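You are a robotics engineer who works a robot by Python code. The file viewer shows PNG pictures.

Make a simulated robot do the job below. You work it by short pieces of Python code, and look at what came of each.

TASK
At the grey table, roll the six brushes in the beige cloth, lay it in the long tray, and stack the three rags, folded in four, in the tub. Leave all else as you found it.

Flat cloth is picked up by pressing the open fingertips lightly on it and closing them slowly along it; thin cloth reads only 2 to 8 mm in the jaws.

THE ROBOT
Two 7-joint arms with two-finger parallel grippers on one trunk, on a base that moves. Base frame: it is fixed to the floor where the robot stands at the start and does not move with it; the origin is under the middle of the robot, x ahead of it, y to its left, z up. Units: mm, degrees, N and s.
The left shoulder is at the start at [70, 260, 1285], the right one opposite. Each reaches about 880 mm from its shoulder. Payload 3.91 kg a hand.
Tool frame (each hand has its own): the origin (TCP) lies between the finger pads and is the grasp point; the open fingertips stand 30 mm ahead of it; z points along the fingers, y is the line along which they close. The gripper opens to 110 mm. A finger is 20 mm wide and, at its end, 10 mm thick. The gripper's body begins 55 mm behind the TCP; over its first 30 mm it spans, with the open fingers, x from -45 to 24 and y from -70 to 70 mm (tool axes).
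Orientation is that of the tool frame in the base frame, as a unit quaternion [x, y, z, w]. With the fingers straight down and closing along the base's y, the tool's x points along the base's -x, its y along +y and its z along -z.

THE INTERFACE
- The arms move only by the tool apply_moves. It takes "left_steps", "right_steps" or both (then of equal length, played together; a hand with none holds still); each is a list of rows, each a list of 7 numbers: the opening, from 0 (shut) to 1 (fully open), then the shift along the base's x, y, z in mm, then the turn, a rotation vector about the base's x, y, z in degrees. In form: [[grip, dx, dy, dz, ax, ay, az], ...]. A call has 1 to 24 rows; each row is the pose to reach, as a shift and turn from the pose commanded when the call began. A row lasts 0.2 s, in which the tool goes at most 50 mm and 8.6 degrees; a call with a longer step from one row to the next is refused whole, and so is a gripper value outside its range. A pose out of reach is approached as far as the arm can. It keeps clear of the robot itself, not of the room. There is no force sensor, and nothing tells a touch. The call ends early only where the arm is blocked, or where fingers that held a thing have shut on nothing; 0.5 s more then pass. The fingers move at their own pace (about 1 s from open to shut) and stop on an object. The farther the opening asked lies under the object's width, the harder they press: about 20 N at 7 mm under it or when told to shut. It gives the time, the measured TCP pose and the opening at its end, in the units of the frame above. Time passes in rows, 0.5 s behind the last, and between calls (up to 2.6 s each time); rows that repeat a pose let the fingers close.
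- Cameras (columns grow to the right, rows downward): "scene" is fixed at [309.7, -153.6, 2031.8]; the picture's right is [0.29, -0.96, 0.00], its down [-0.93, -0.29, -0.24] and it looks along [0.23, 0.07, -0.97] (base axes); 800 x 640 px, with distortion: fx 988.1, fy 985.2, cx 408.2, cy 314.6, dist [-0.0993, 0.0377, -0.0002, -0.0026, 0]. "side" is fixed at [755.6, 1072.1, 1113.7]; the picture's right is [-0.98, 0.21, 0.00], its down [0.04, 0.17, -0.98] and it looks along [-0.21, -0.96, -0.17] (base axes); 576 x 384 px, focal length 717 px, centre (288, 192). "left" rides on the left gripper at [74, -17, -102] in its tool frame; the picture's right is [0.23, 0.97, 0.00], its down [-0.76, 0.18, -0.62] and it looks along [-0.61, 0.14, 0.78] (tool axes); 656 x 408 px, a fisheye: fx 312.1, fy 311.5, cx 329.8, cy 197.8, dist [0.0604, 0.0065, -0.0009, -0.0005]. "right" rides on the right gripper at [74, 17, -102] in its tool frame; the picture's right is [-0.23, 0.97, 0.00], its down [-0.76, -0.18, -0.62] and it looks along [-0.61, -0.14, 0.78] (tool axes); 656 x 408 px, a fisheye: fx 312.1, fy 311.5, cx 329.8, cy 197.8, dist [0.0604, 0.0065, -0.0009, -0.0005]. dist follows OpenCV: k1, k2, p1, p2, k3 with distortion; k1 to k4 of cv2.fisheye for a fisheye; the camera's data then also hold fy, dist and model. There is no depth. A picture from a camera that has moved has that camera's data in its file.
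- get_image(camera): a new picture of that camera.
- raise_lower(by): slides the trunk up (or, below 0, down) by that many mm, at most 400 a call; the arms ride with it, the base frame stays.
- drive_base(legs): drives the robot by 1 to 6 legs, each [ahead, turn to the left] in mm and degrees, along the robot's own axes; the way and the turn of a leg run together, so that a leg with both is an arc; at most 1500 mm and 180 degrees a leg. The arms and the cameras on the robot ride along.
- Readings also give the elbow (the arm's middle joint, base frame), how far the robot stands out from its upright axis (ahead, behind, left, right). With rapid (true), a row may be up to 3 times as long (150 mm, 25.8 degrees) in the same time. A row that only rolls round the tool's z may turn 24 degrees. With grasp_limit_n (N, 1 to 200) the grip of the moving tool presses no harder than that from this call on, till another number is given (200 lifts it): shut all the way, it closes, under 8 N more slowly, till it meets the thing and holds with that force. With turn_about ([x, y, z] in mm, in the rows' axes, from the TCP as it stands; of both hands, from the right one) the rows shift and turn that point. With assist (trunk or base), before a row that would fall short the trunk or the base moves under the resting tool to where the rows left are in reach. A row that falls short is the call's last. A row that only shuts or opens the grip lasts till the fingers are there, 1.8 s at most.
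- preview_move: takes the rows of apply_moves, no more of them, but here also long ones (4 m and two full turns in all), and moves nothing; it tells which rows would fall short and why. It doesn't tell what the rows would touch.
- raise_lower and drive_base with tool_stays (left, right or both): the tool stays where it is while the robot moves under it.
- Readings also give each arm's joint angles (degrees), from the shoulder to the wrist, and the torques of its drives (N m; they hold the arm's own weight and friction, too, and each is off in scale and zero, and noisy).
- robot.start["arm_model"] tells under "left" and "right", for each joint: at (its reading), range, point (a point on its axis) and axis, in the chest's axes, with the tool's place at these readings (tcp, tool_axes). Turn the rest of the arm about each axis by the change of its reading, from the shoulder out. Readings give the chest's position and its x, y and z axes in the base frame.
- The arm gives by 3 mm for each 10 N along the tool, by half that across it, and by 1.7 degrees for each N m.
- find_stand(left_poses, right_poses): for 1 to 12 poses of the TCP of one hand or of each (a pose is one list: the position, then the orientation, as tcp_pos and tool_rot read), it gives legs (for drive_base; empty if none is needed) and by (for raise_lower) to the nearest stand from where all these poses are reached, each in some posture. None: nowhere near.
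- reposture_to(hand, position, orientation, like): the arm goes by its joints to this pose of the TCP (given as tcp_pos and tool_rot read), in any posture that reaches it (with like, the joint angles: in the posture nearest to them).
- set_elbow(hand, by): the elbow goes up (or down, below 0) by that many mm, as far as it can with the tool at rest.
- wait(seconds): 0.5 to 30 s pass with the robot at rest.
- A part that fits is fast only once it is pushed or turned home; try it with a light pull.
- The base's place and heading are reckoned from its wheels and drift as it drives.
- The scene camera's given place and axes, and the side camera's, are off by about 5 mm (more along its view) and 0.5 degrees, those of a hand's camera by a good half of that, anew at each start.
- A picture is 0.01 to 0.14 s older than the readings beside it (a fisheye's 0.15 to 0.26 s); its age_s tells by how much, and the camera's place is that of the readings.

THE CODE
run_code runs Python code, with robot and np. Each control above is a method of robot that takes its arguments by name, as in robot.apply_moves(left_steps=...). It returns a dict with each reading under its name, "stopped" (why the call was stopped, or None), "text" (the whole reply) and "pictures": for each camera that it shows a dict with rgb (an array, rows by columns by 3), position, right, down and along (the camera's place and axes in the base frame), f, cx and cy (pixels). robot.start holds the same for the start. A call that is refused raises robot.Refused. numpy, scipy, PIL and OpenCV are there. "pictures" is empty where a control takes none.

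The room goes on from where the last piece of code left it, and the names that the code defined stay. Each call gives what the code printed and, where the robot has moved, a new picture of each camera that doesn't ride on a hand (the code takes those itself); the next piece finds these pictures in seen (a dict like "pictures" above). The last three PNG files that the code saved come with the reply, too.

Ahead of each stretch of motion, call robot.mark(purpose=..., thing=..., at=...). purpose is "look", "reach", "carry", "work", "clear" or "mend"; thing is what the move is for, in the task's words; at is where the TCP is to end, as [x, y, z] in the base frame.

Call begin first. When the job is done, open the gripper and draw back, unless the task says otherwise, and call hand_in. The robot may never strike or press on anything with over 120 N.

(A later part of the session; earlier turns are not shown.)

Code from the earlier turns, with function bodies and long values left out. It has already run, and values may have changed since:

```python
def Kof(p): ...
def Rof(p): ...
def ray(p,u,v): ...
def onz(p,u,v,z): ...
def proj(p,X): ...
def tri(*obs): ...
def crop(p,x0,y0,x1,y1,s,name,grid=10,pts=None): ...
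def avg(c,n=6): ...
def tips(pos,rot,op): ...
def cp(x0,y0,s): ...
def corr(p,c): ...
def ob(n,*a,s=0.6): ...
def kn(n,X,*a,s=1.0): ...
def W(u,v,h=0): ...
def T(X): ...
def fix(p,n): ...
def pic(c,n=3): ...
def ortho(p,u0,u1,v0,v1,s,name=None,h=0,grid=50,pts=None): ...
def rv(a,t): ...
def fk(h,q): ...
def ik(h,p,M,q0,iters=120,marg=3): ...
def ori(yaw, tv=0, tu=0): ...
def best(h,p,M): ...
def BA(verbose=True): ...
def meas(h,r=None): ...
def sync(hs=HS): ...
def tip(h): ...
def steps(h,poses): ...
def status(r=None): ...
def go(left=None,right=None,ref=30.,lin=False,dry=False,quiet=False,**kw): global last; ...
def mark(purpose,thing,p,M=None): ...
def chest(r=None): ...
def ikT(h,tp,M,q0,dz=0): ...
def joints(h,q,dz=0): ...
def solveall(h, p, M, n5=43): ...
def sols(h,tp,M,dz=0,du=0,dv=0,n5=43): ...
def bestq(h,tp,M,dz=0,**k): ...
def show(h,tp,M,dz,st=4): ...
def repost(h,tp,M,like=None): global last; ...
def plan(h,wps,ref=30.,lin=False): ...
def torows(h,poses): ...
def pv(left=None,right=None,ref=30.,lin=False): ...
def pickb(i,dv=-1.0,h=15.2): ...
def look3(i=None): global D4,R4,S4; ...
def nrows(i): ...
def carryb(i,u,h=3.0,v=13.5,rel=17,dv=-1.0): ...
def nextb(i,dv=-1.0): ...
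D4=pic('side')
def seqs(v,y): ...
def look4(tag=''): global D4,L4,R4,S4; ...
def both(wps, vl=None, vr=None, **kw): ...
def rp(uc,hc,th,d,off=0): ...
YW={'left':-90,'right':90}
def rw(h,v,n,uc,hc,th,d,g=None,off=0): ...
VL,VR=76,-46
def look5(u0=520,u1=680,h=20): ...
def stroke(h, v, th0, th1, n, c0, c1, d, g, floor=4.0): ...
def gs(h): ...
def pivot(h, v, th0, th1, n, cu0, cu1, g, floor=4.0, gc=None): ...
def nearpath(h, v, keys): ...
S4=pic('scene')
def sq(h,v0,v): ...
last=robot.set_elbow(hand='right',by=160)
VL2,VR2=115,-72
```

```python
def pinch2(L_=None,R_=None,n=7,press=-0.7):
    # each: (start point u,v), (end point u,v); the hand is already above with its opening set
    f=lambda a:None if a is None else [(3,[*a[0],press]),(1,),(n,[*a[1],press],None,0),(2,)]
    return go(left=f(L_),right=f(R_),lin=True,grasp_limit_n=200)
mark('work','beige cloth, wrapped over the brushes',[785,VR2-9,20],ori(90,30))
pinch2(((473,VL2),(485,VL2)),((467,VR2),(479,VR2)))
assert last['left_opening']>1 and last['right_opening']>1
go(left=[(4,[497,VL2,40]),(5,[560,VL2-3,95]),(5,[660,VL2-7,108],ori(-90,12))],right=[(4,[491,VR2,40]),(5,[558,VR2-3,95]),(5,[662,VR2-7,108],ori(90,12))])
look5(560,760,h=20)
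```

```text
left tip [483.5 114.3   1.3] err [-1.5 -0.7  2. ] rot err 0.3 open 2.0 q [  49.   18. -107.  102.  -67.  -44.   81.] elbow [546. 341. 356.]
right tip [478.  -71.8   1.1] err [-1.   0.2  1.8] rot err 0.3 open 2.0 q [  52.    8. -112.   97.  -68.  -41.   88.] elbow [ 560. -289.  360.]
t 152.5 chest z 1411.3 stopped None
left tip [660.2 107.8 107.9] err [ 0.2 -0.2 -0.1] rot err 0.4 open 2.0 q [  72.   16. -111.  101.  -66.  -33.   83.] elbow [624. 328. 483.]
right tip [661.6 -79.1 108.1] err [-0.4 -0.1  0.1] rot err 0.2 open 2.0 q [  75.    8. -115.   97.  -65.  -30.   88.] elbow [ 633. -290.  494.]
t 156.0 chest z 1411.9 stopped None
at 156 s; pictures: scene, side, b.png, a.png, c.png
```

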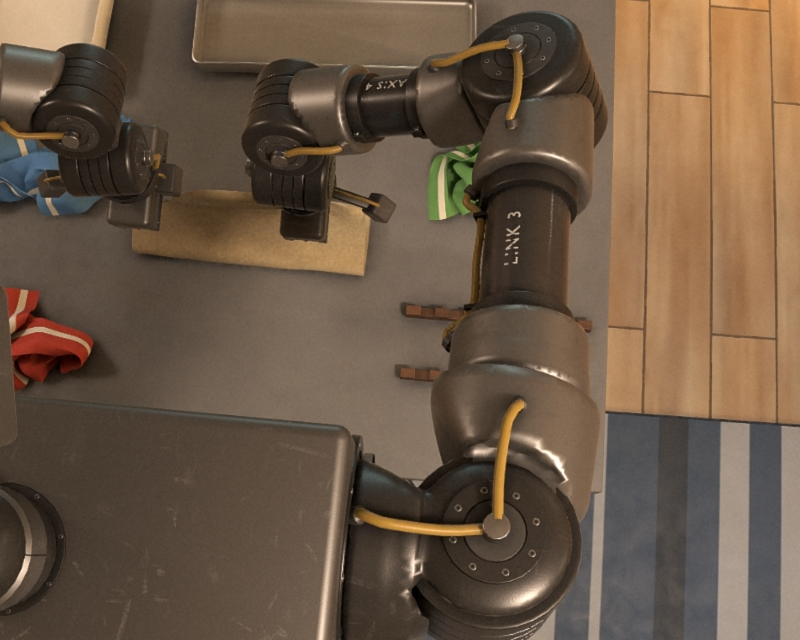

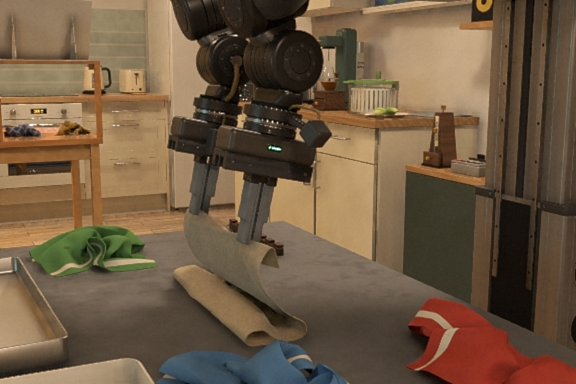

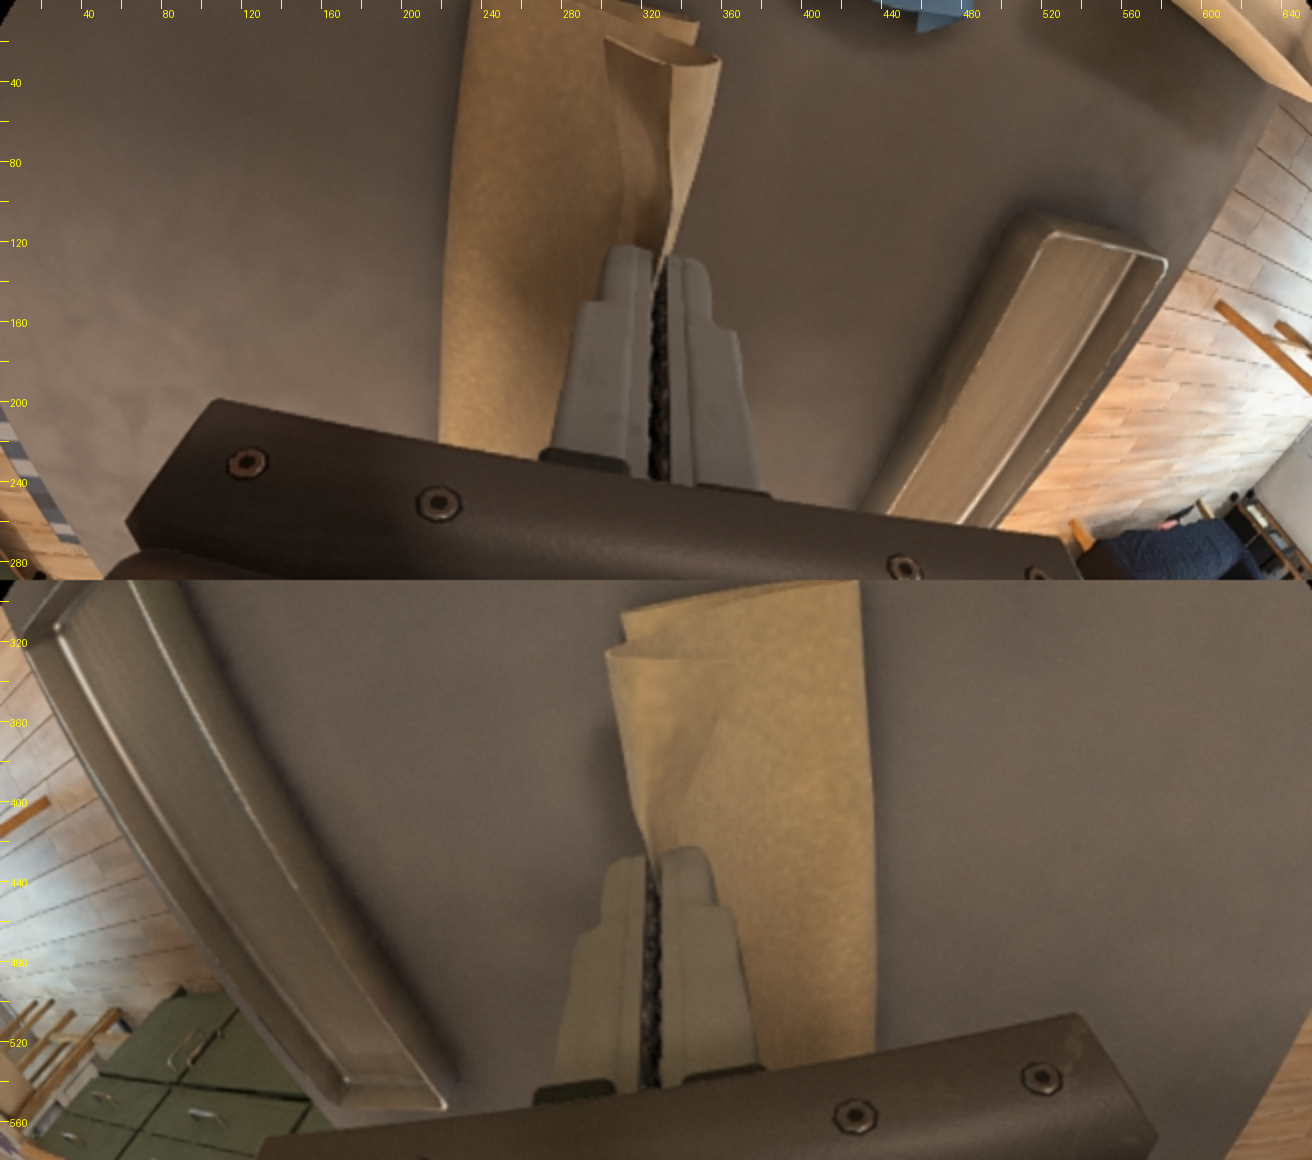

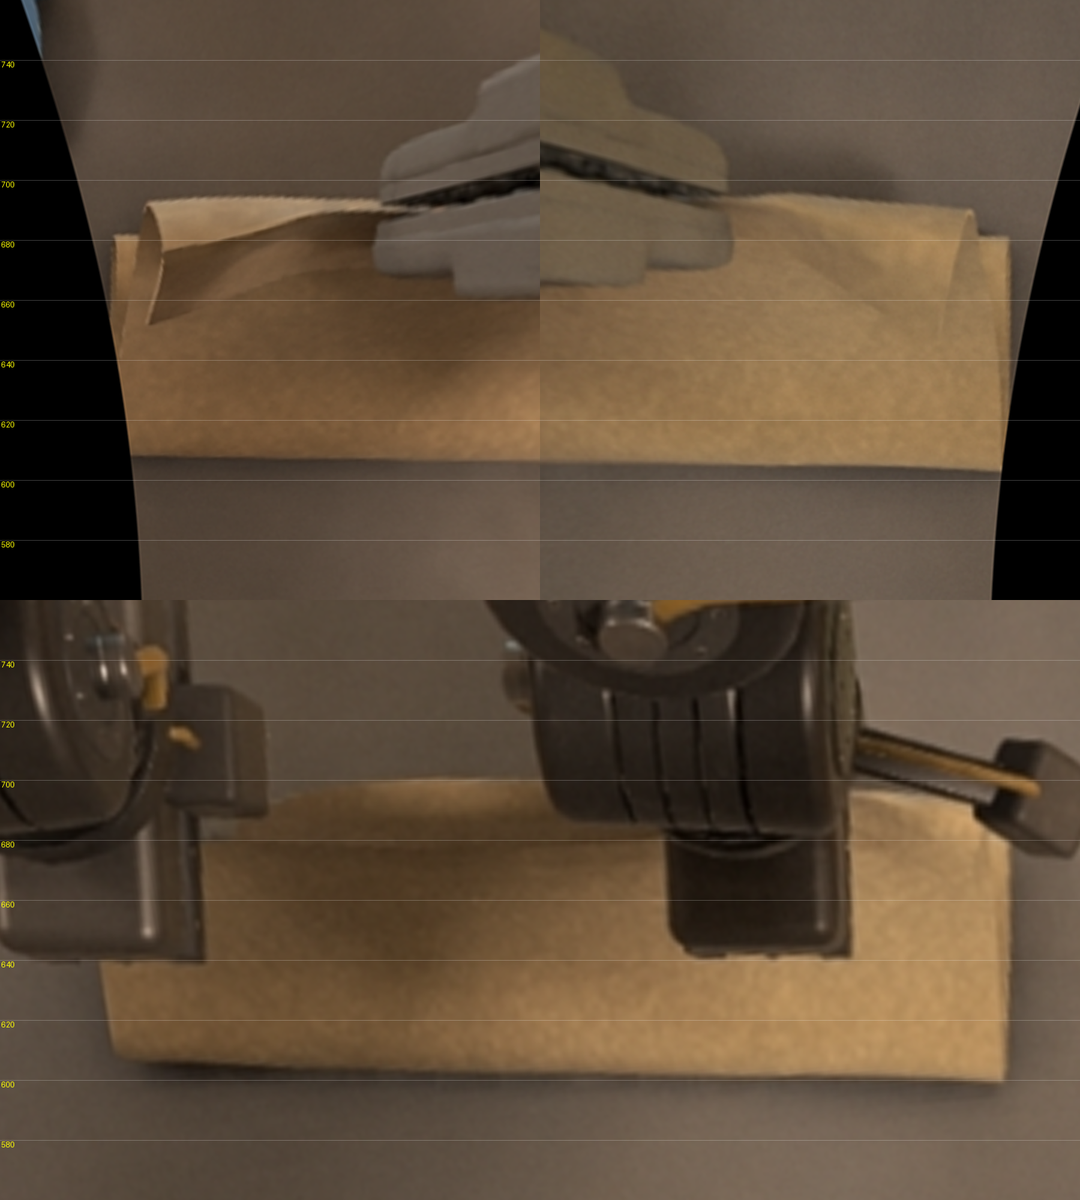

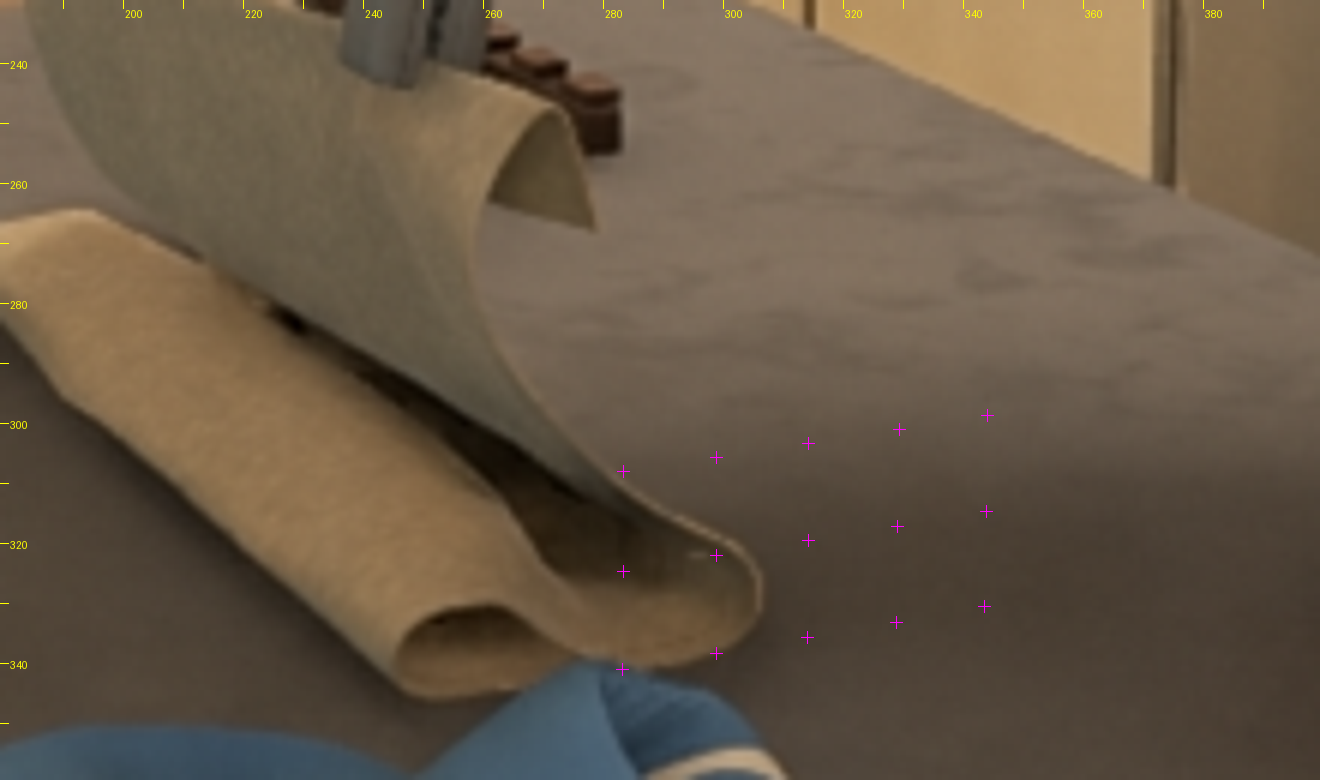

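```python
go(left=[(5,[735,107,82],ori(-90,22)),(6,[784,107,28],ori(-90,30)),(1,)],right=[(5,[739,-80,82],ori(90,22)),(6,[788,-80,28],ori(90,30)),(1,)])
look5(600,840,h=15)
```

```text
left tip [784.3 106.9  27.3] err [ 0.3 -0.1 -0.7] rot err 0.3 open 2.0 q [  66.   11. -121.   73.  -34.  -40.   57.] elbow [609. 297. 437.]
right tip [787.6 -80.4  27.9] err [-0.4 -0.4 -0.1] rot err 0.2 open 2.0 q [  67.    4. -123.   68.  -36.  -38.   62.] elbow [ 613. -266.  440.]
t 159.0 chest z 1411.7 stopped None
at 159 s; pictures: scene, side, b.png, a.png, c.png
```

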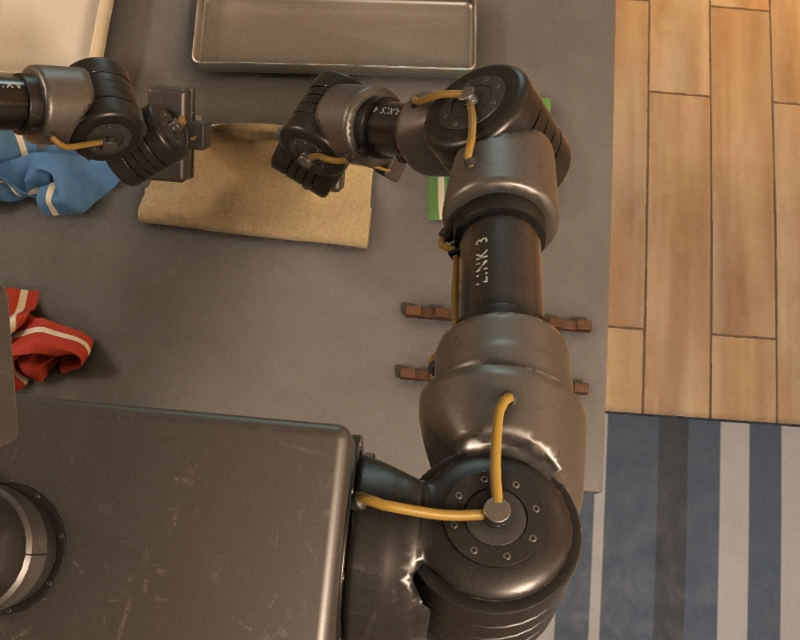

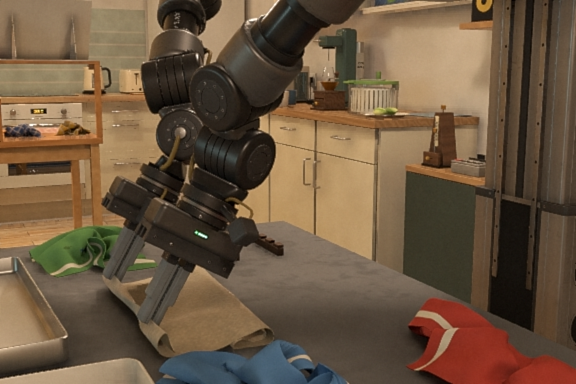

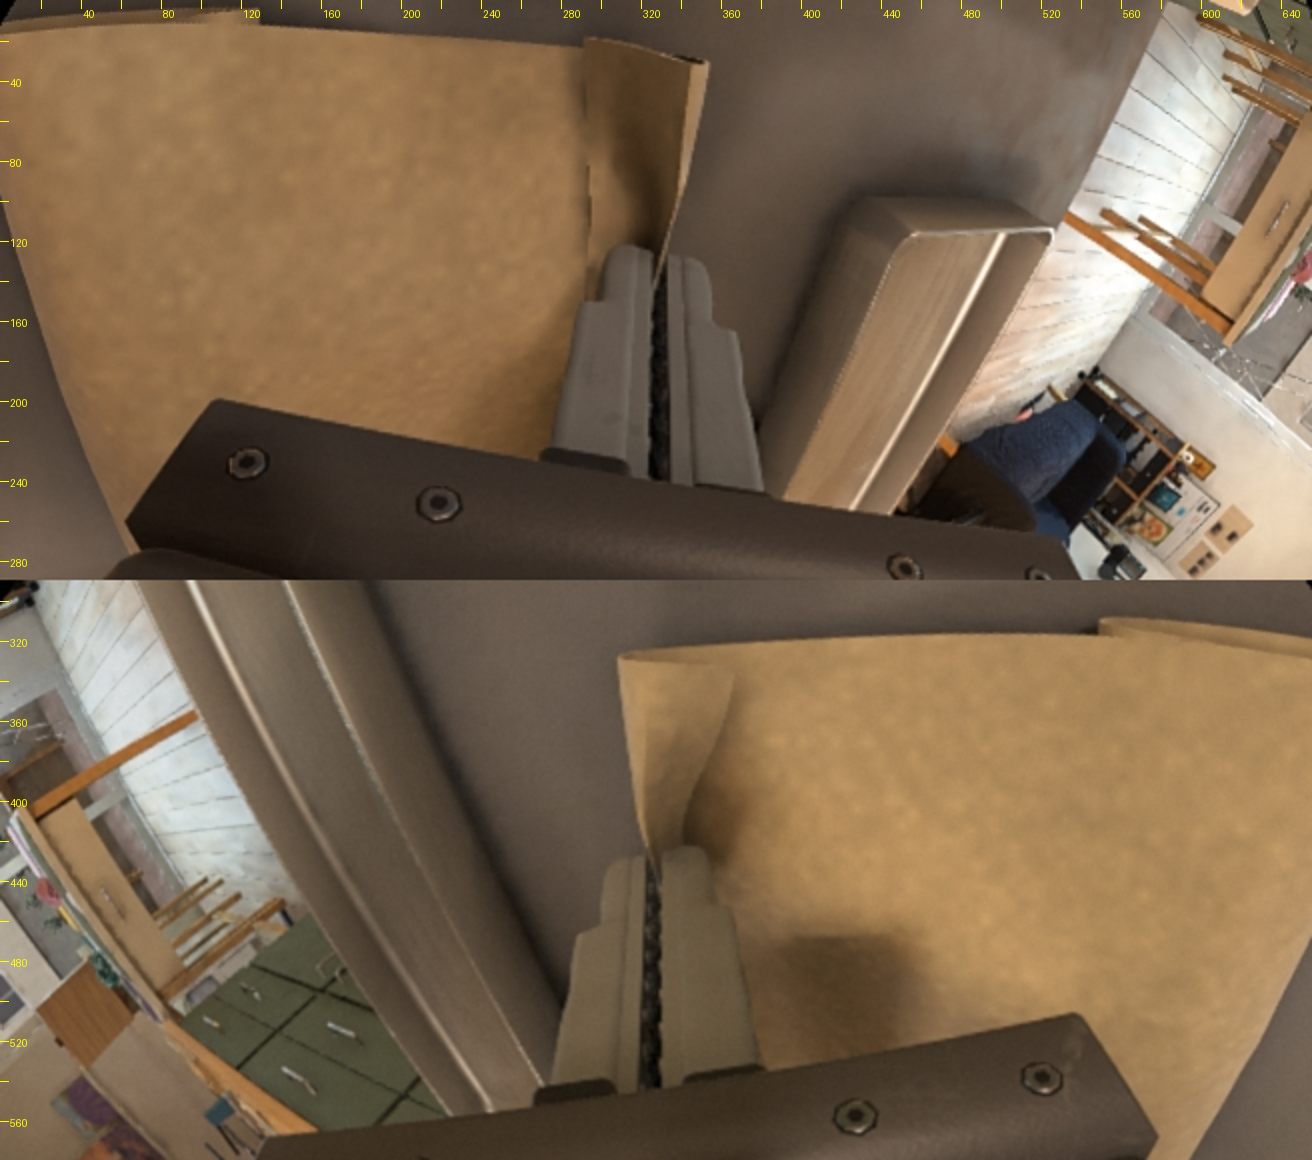

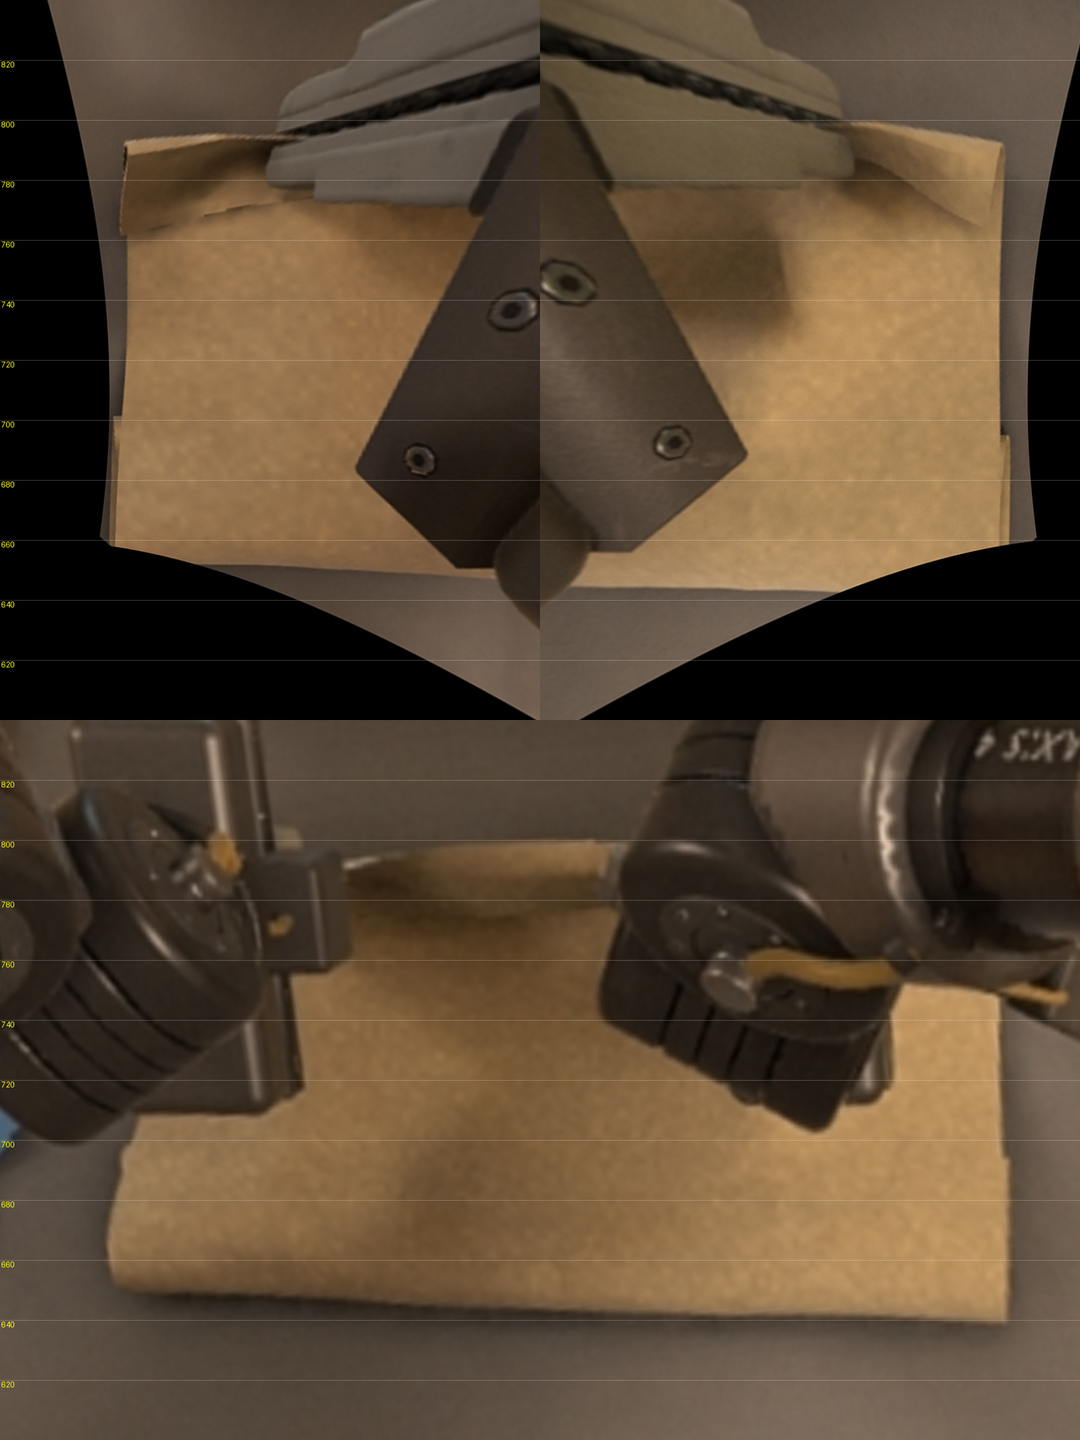

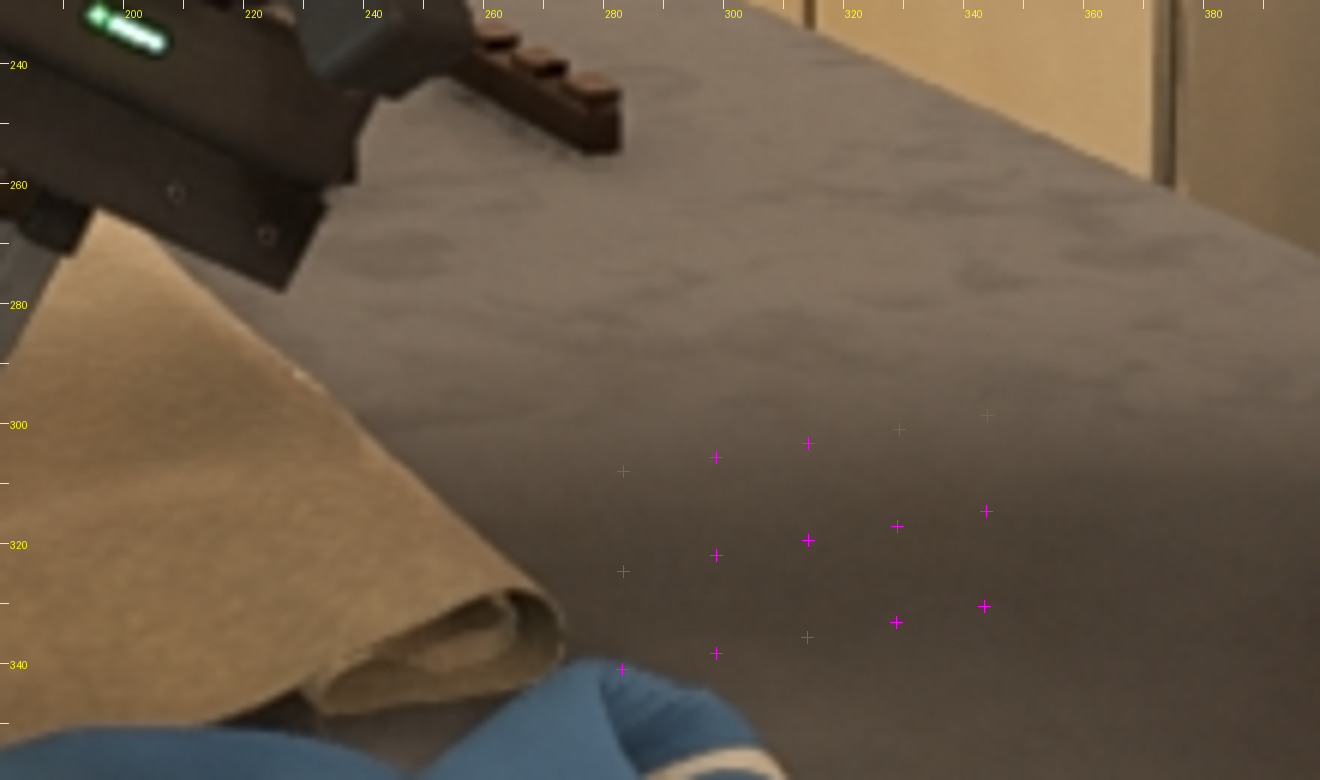

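```python
go(left=[(2,[790,107,18]),(3,[803,107,26],None,30),(3,[806,103,52],ori(-90,22),50),(7,[676,VL,48],ori(-90,0),78)],
   right=[(2,[794,-80,18]),(3,[807,-80,26],None,30),(3,[810,-76,52],ori(90,22),50),(7,[671,VR,48],ori(90,0),78)])
look5(600,840,h=15)
```

```text
left tip [676.5  76.4  47.7] err [ 0.5  0.4 -0.3] rot err 0.2 open 77.6 q [  68.    7. -111.   75.  -62.  -16.   68.] elbow [618. 273. 452.]
right tip [671.4 -46.5  47.8] err [ 0.4 -0.5 -0.2] rot err 0.2 open 78.4 q [  68.    1. -114.   72.  -61.  -13.   72.] elbow [ 619. -244.  455.]
t 162.6 chest z 1411.2 stopped None
at 163 s; pictures: scene, side, b.png, a.png, c.png
```

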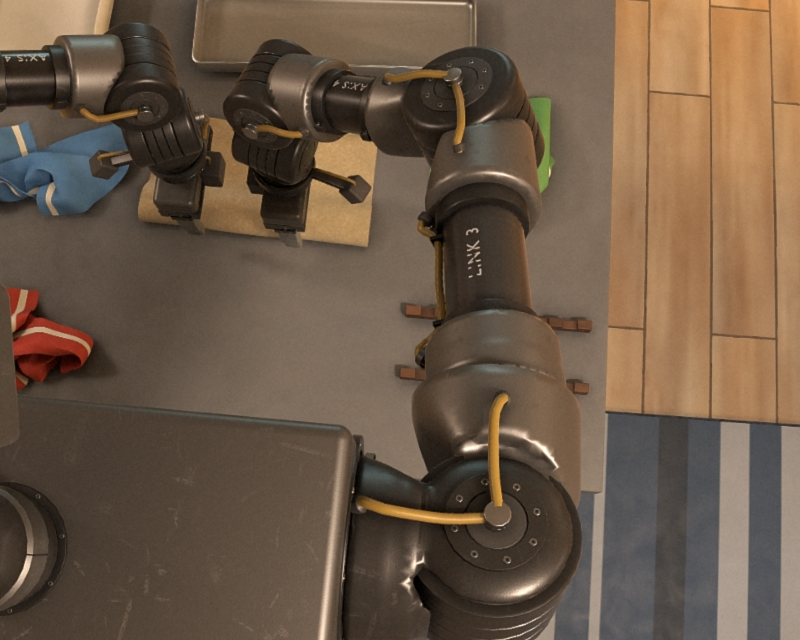

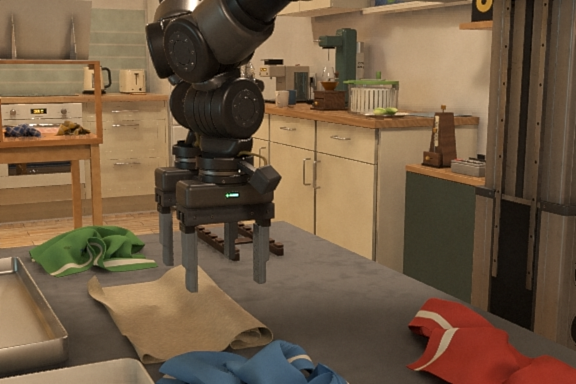

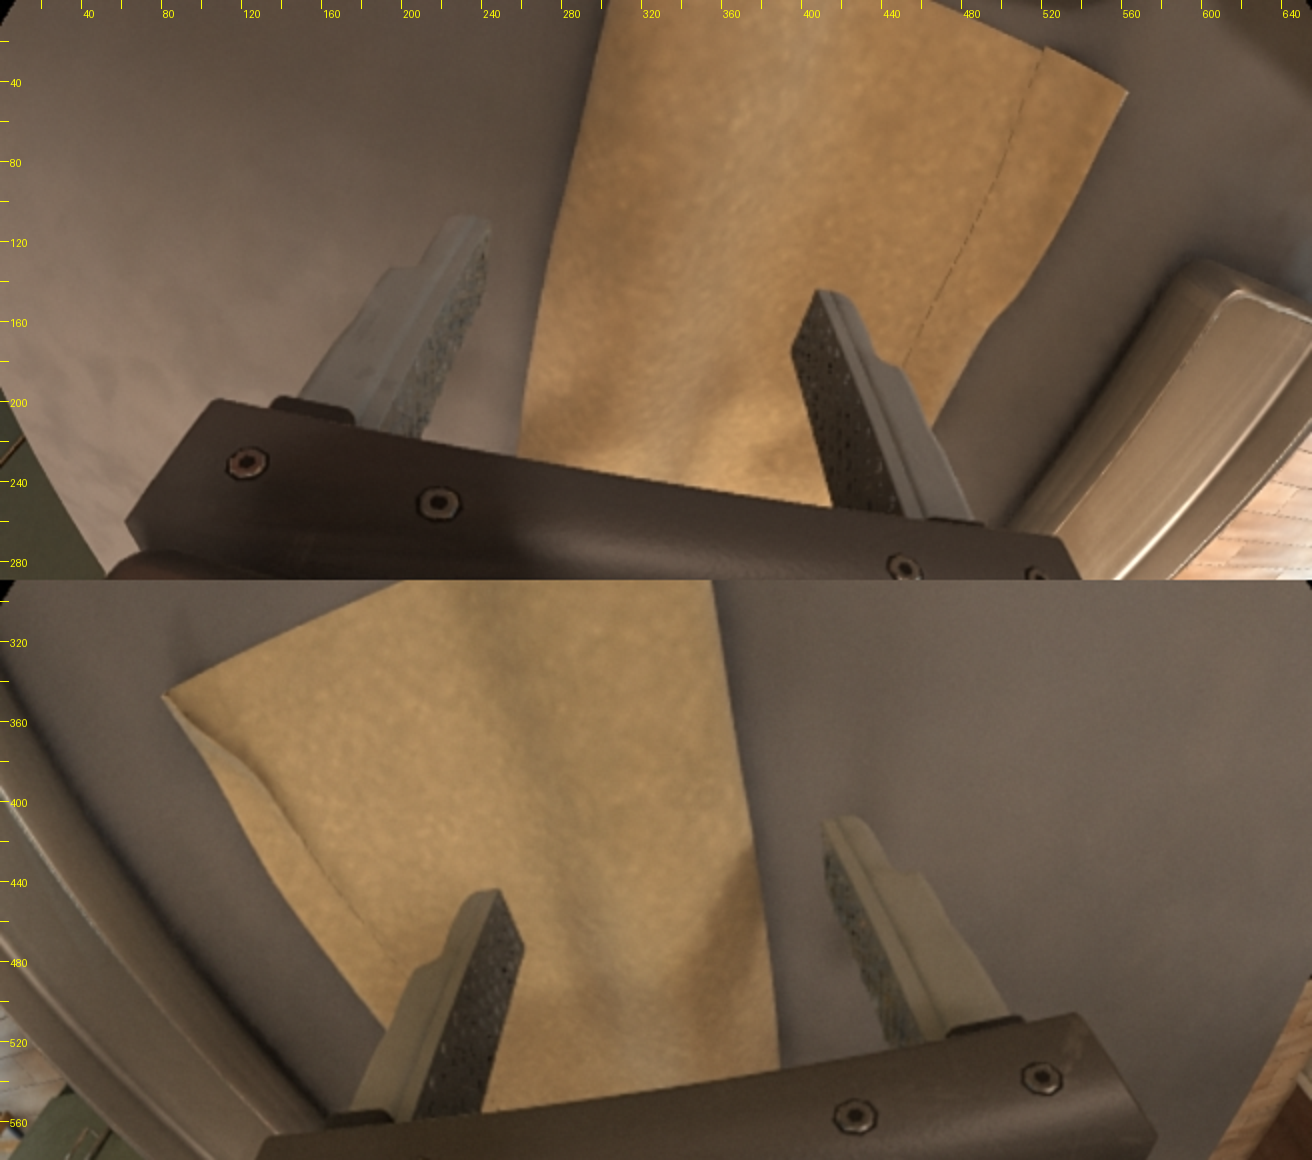

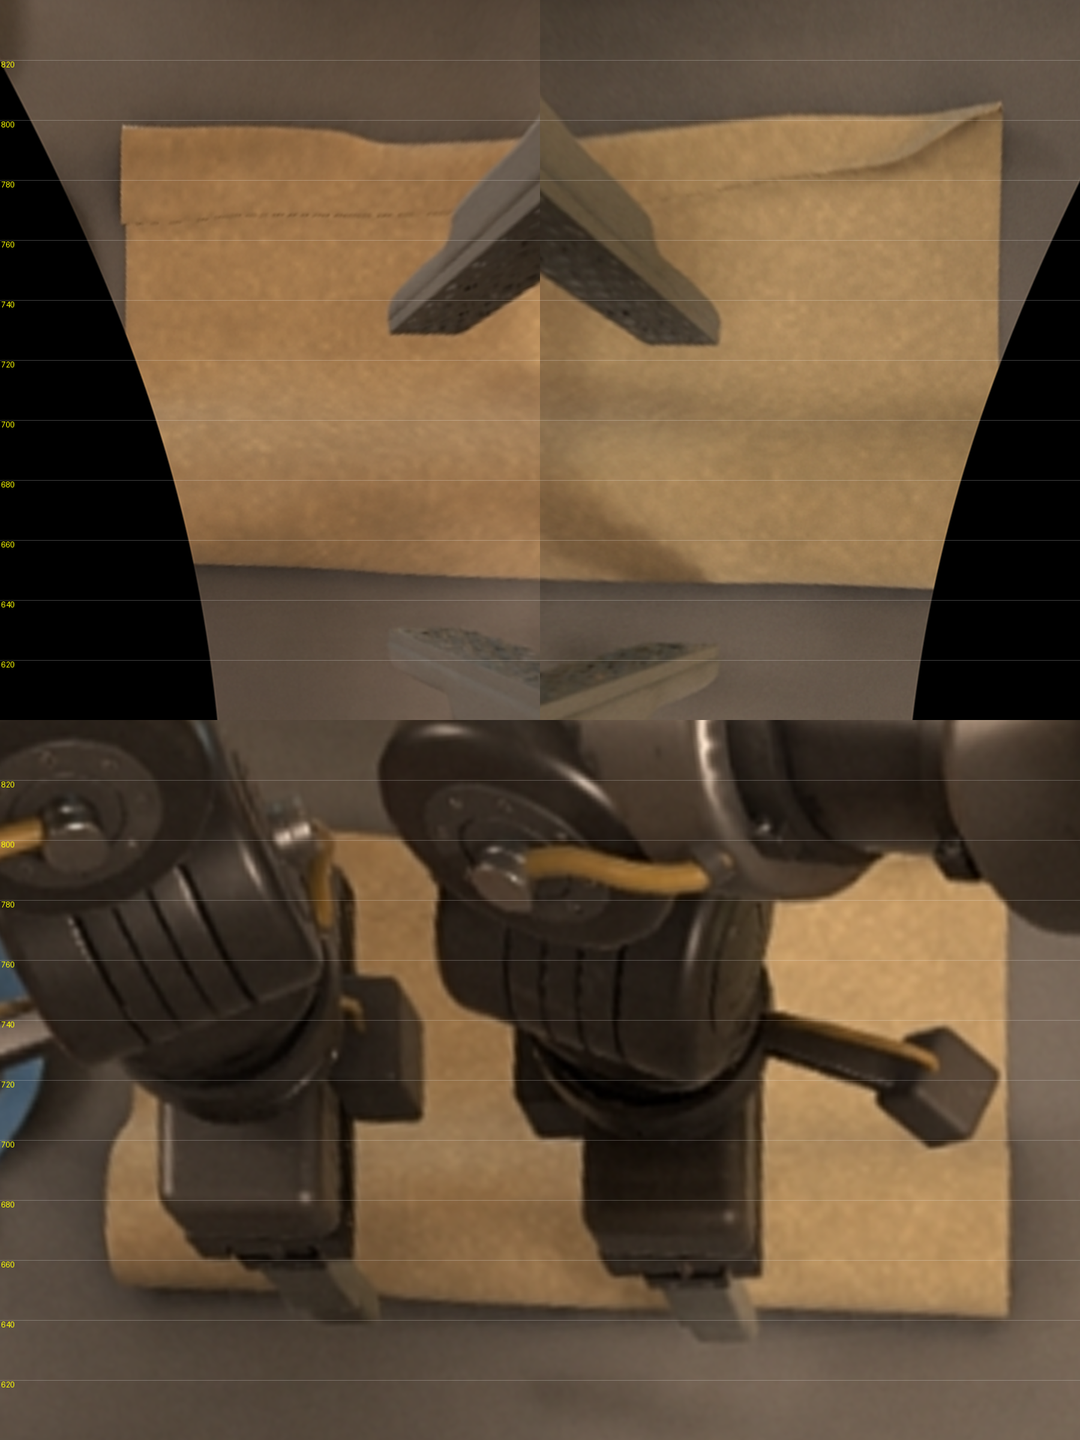

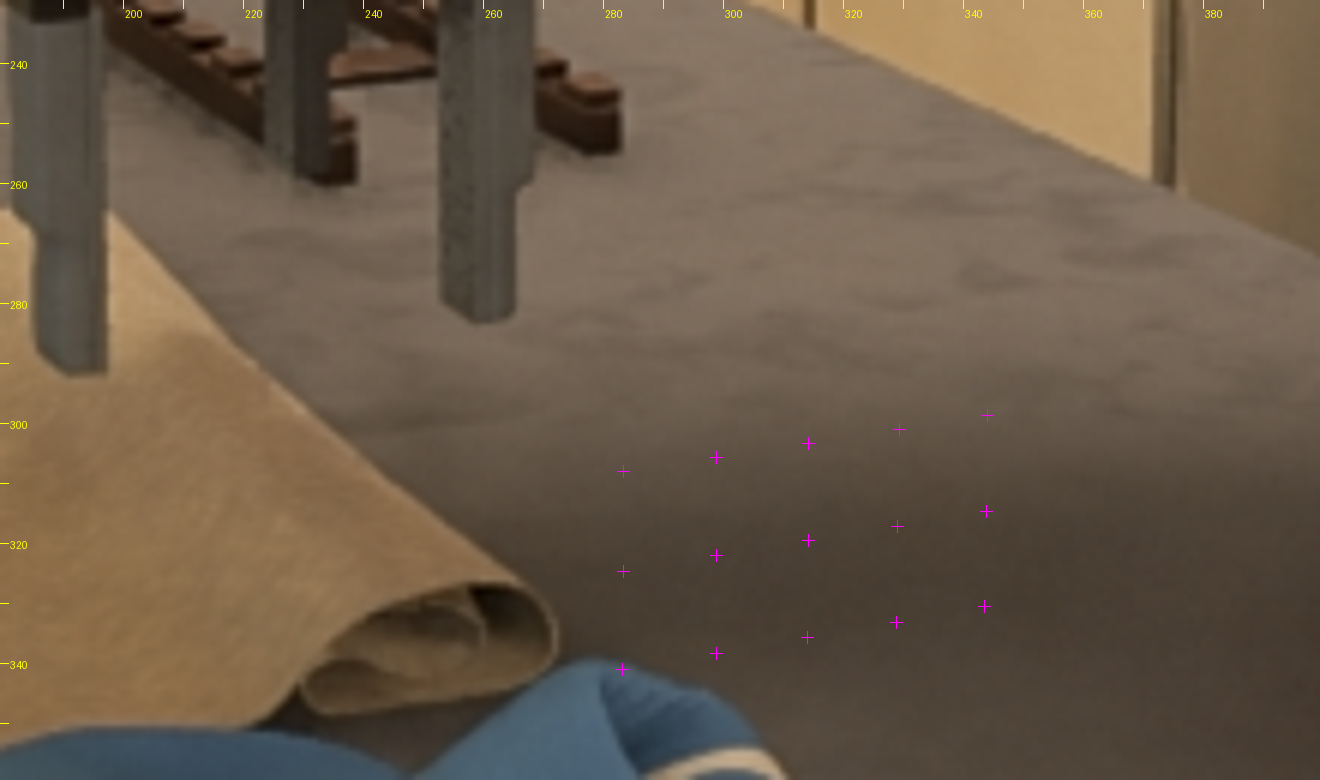

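```python
mark('work','brushes rolled in the beige cloth',[671,VR,3],ori(90))
go(left=[(4,[676,VL,3.0]),(1,),(8,[675,VL,3.0],None,27),(2,None,None,20),(1,)],right=[(4,[671,VR,3.0]),(1,),(8,[671,VR,3.0],None,27),(2,None,None,20),(1,)],lin=True,grasp_limit_n=9)
look5(600,840,h=15)
```

```text
left tip [674.5  75.8   3.1] err [-0.5 -0.2  0.1] rot err 0.3 open 35.1 q [  63.    5. -113.   66.  -57.  -15.   62.] elbow [604. 259. 423.]
right tip [671.5 -46.6   3.4] err [ 0.5 -0.6  0.4] rot err 0.4 open 35.5 q [  64.   -1. -116.   62.  -56.  -13.   66.] elbow [ 604. -228.  426.]
t 169.2 chest z 1411.2 stopped None
at 169 s; pictures: scene, side, b.png, a.png, c.png
```

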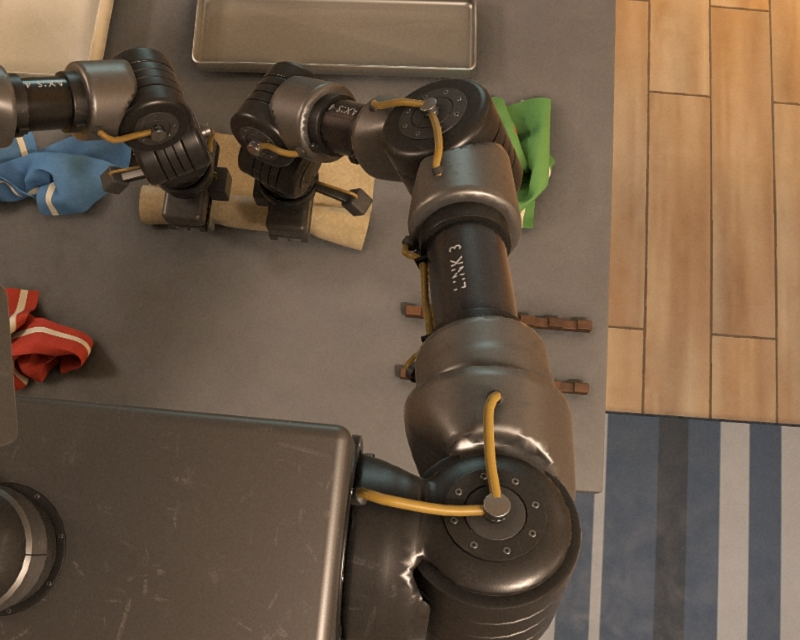

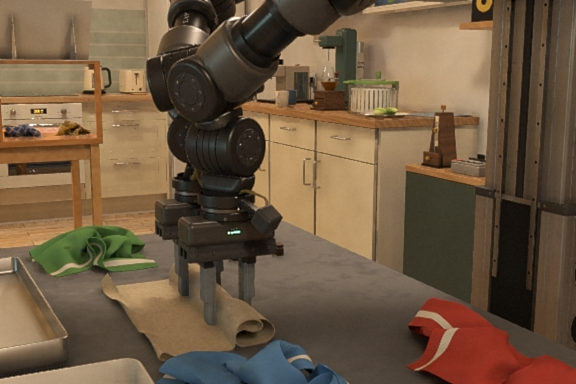

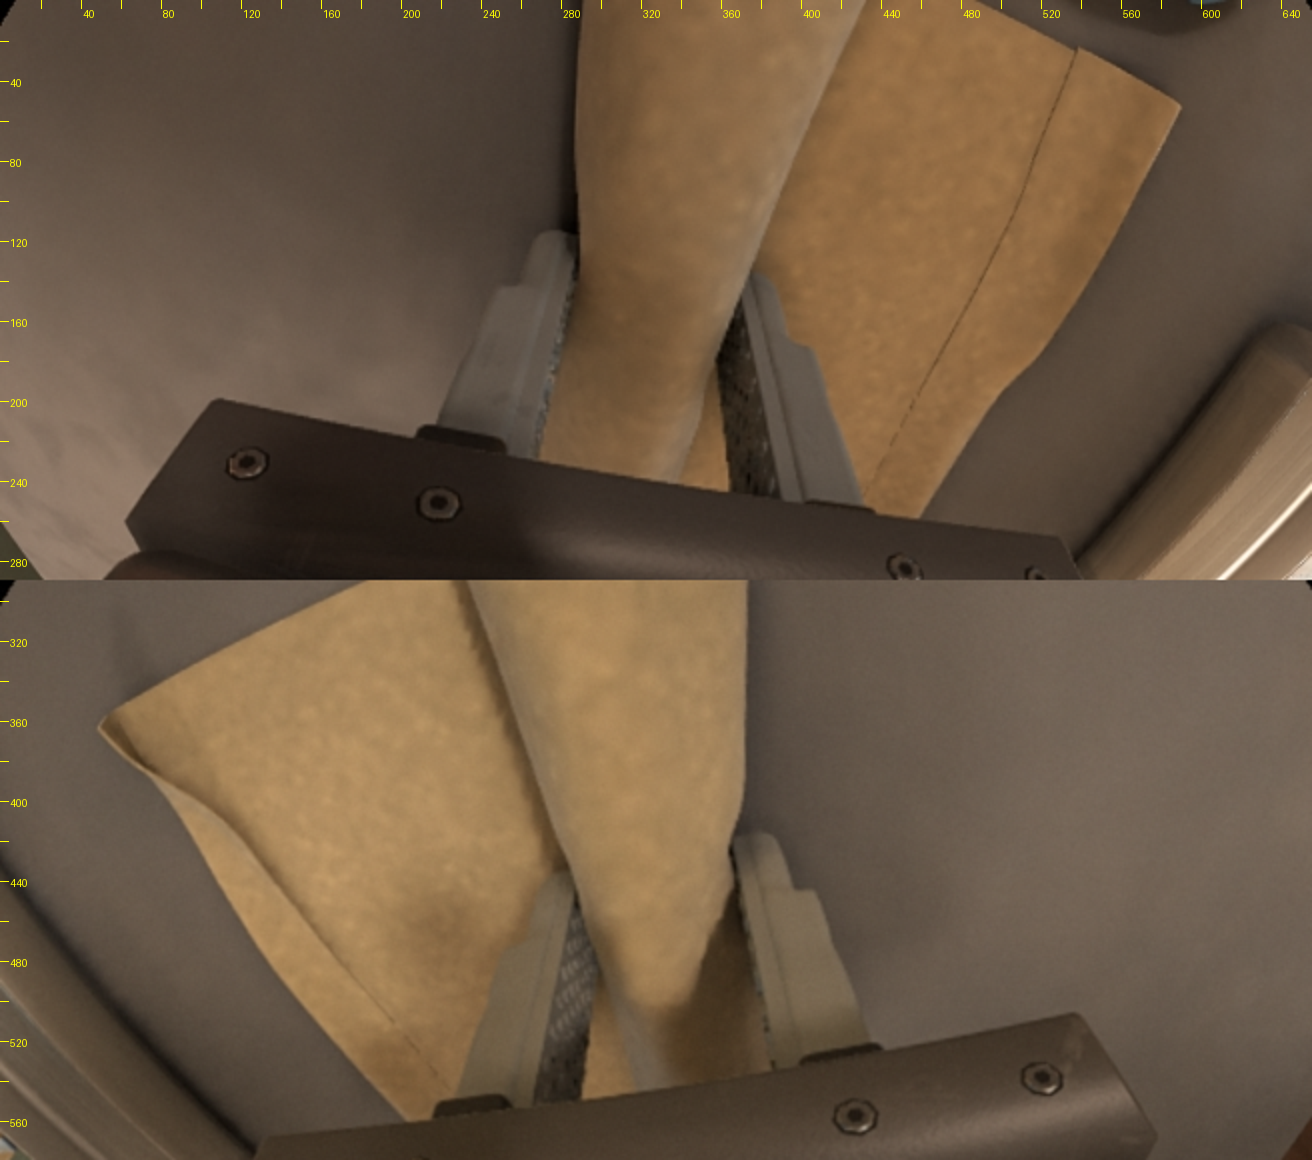

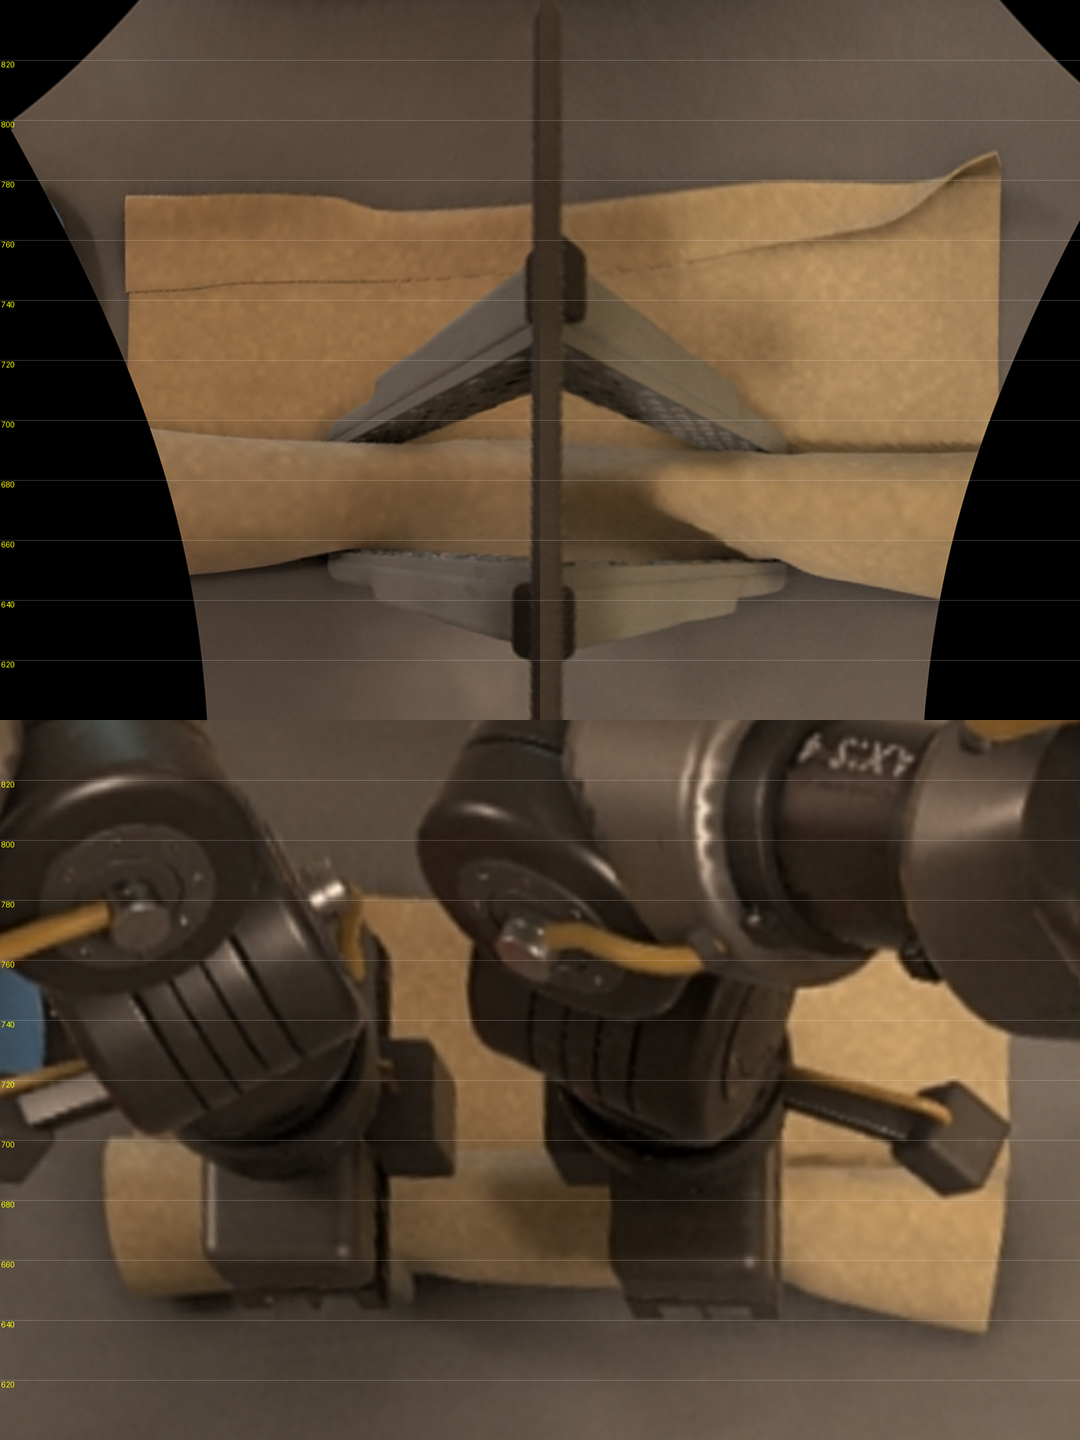

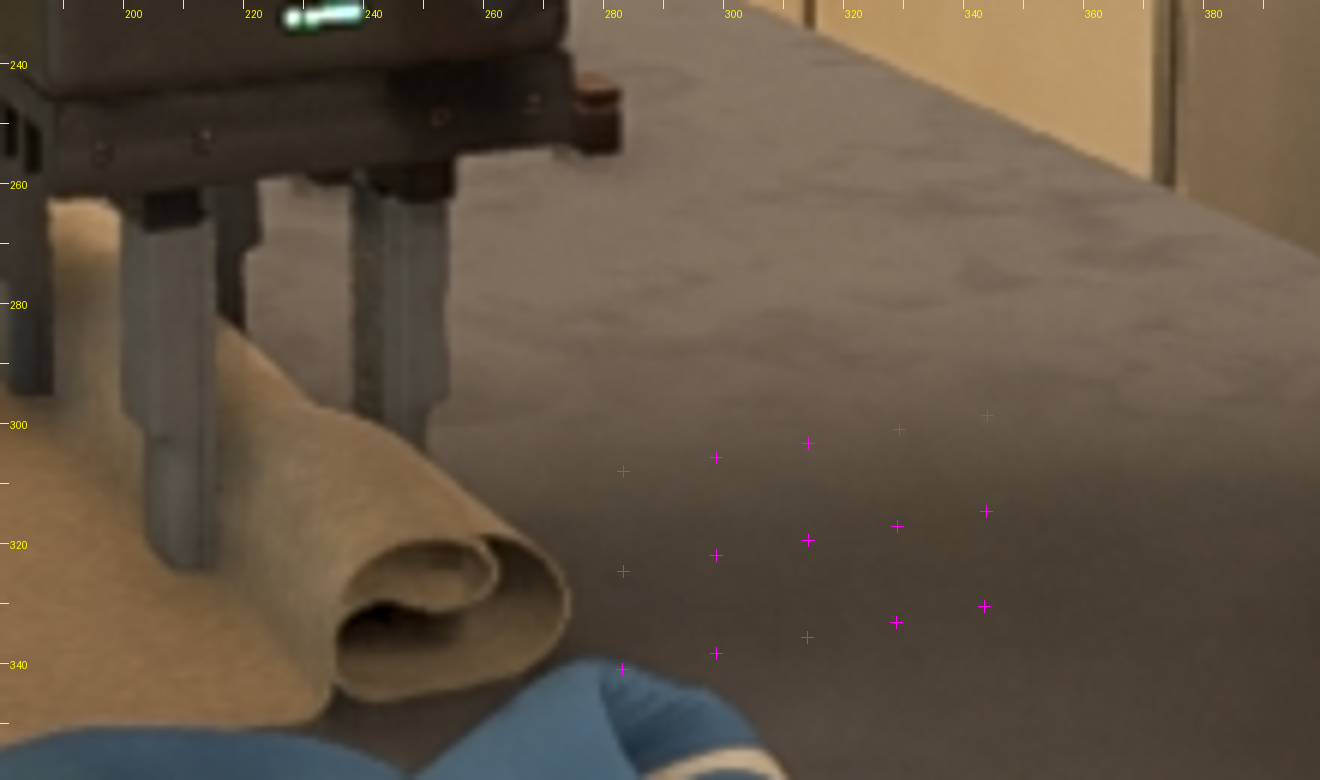

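```python
go(left=[(1,None,None,0),(5,[668,VL,28]),(1,)],right=[(1,None,None,0),(5,[665,VR,28]),(1,)])
if min(last['left_opening'],last['right_opening'])>12:
    go(left=[(5,[630,VL,85],ori(-90,8)),(6,[580,VL,150],ori(-90,22)),(1,)],right=[(5,[628,VR,85],ori(90,8)),(6,[580,VR,150],ori(90,22)),(1,)])
look4();crop(D4,180,140,420,360,5,'c.png')
```

```text
left tip [668.1  76.   27.7] err [ 0.1  0.  -0.3] rot err 0.3 open 23.4 q [  65.    7. -111.   73.  -60.  -17.   66.] elbow [611. 272. 436.]
right tip [665.1 -46.   28.1] err [ 0.1 -0.   0.1] rot err 0.3 open 21.1 q [  66.    0. -114.   69.  -59.  -14.   69.] elbow [ 611. -241.  439.]
t 171.1 chest z 1411.2 stopped None
left tip [601.5  76.3 123. ] err [ 21.5   0.3 -27. ] rot err 7.6 open 21.8 q [  75.    6. -117.  111.  -72.  -38.  106.] elbow [634. 270. 494.]
right tip [597.8 -46.4 125.8] err [ 17.8  -0.4 -24.2] rot err 7.2 open 14.8 q [  77.   -1. -119.  108.  -72.  -35.  111.] elbow [ 635. -231.  503.]
t 173.9 chest z 1410.9 stopped None
at 174 s; pictures: scene, side, b.png, c.png
```

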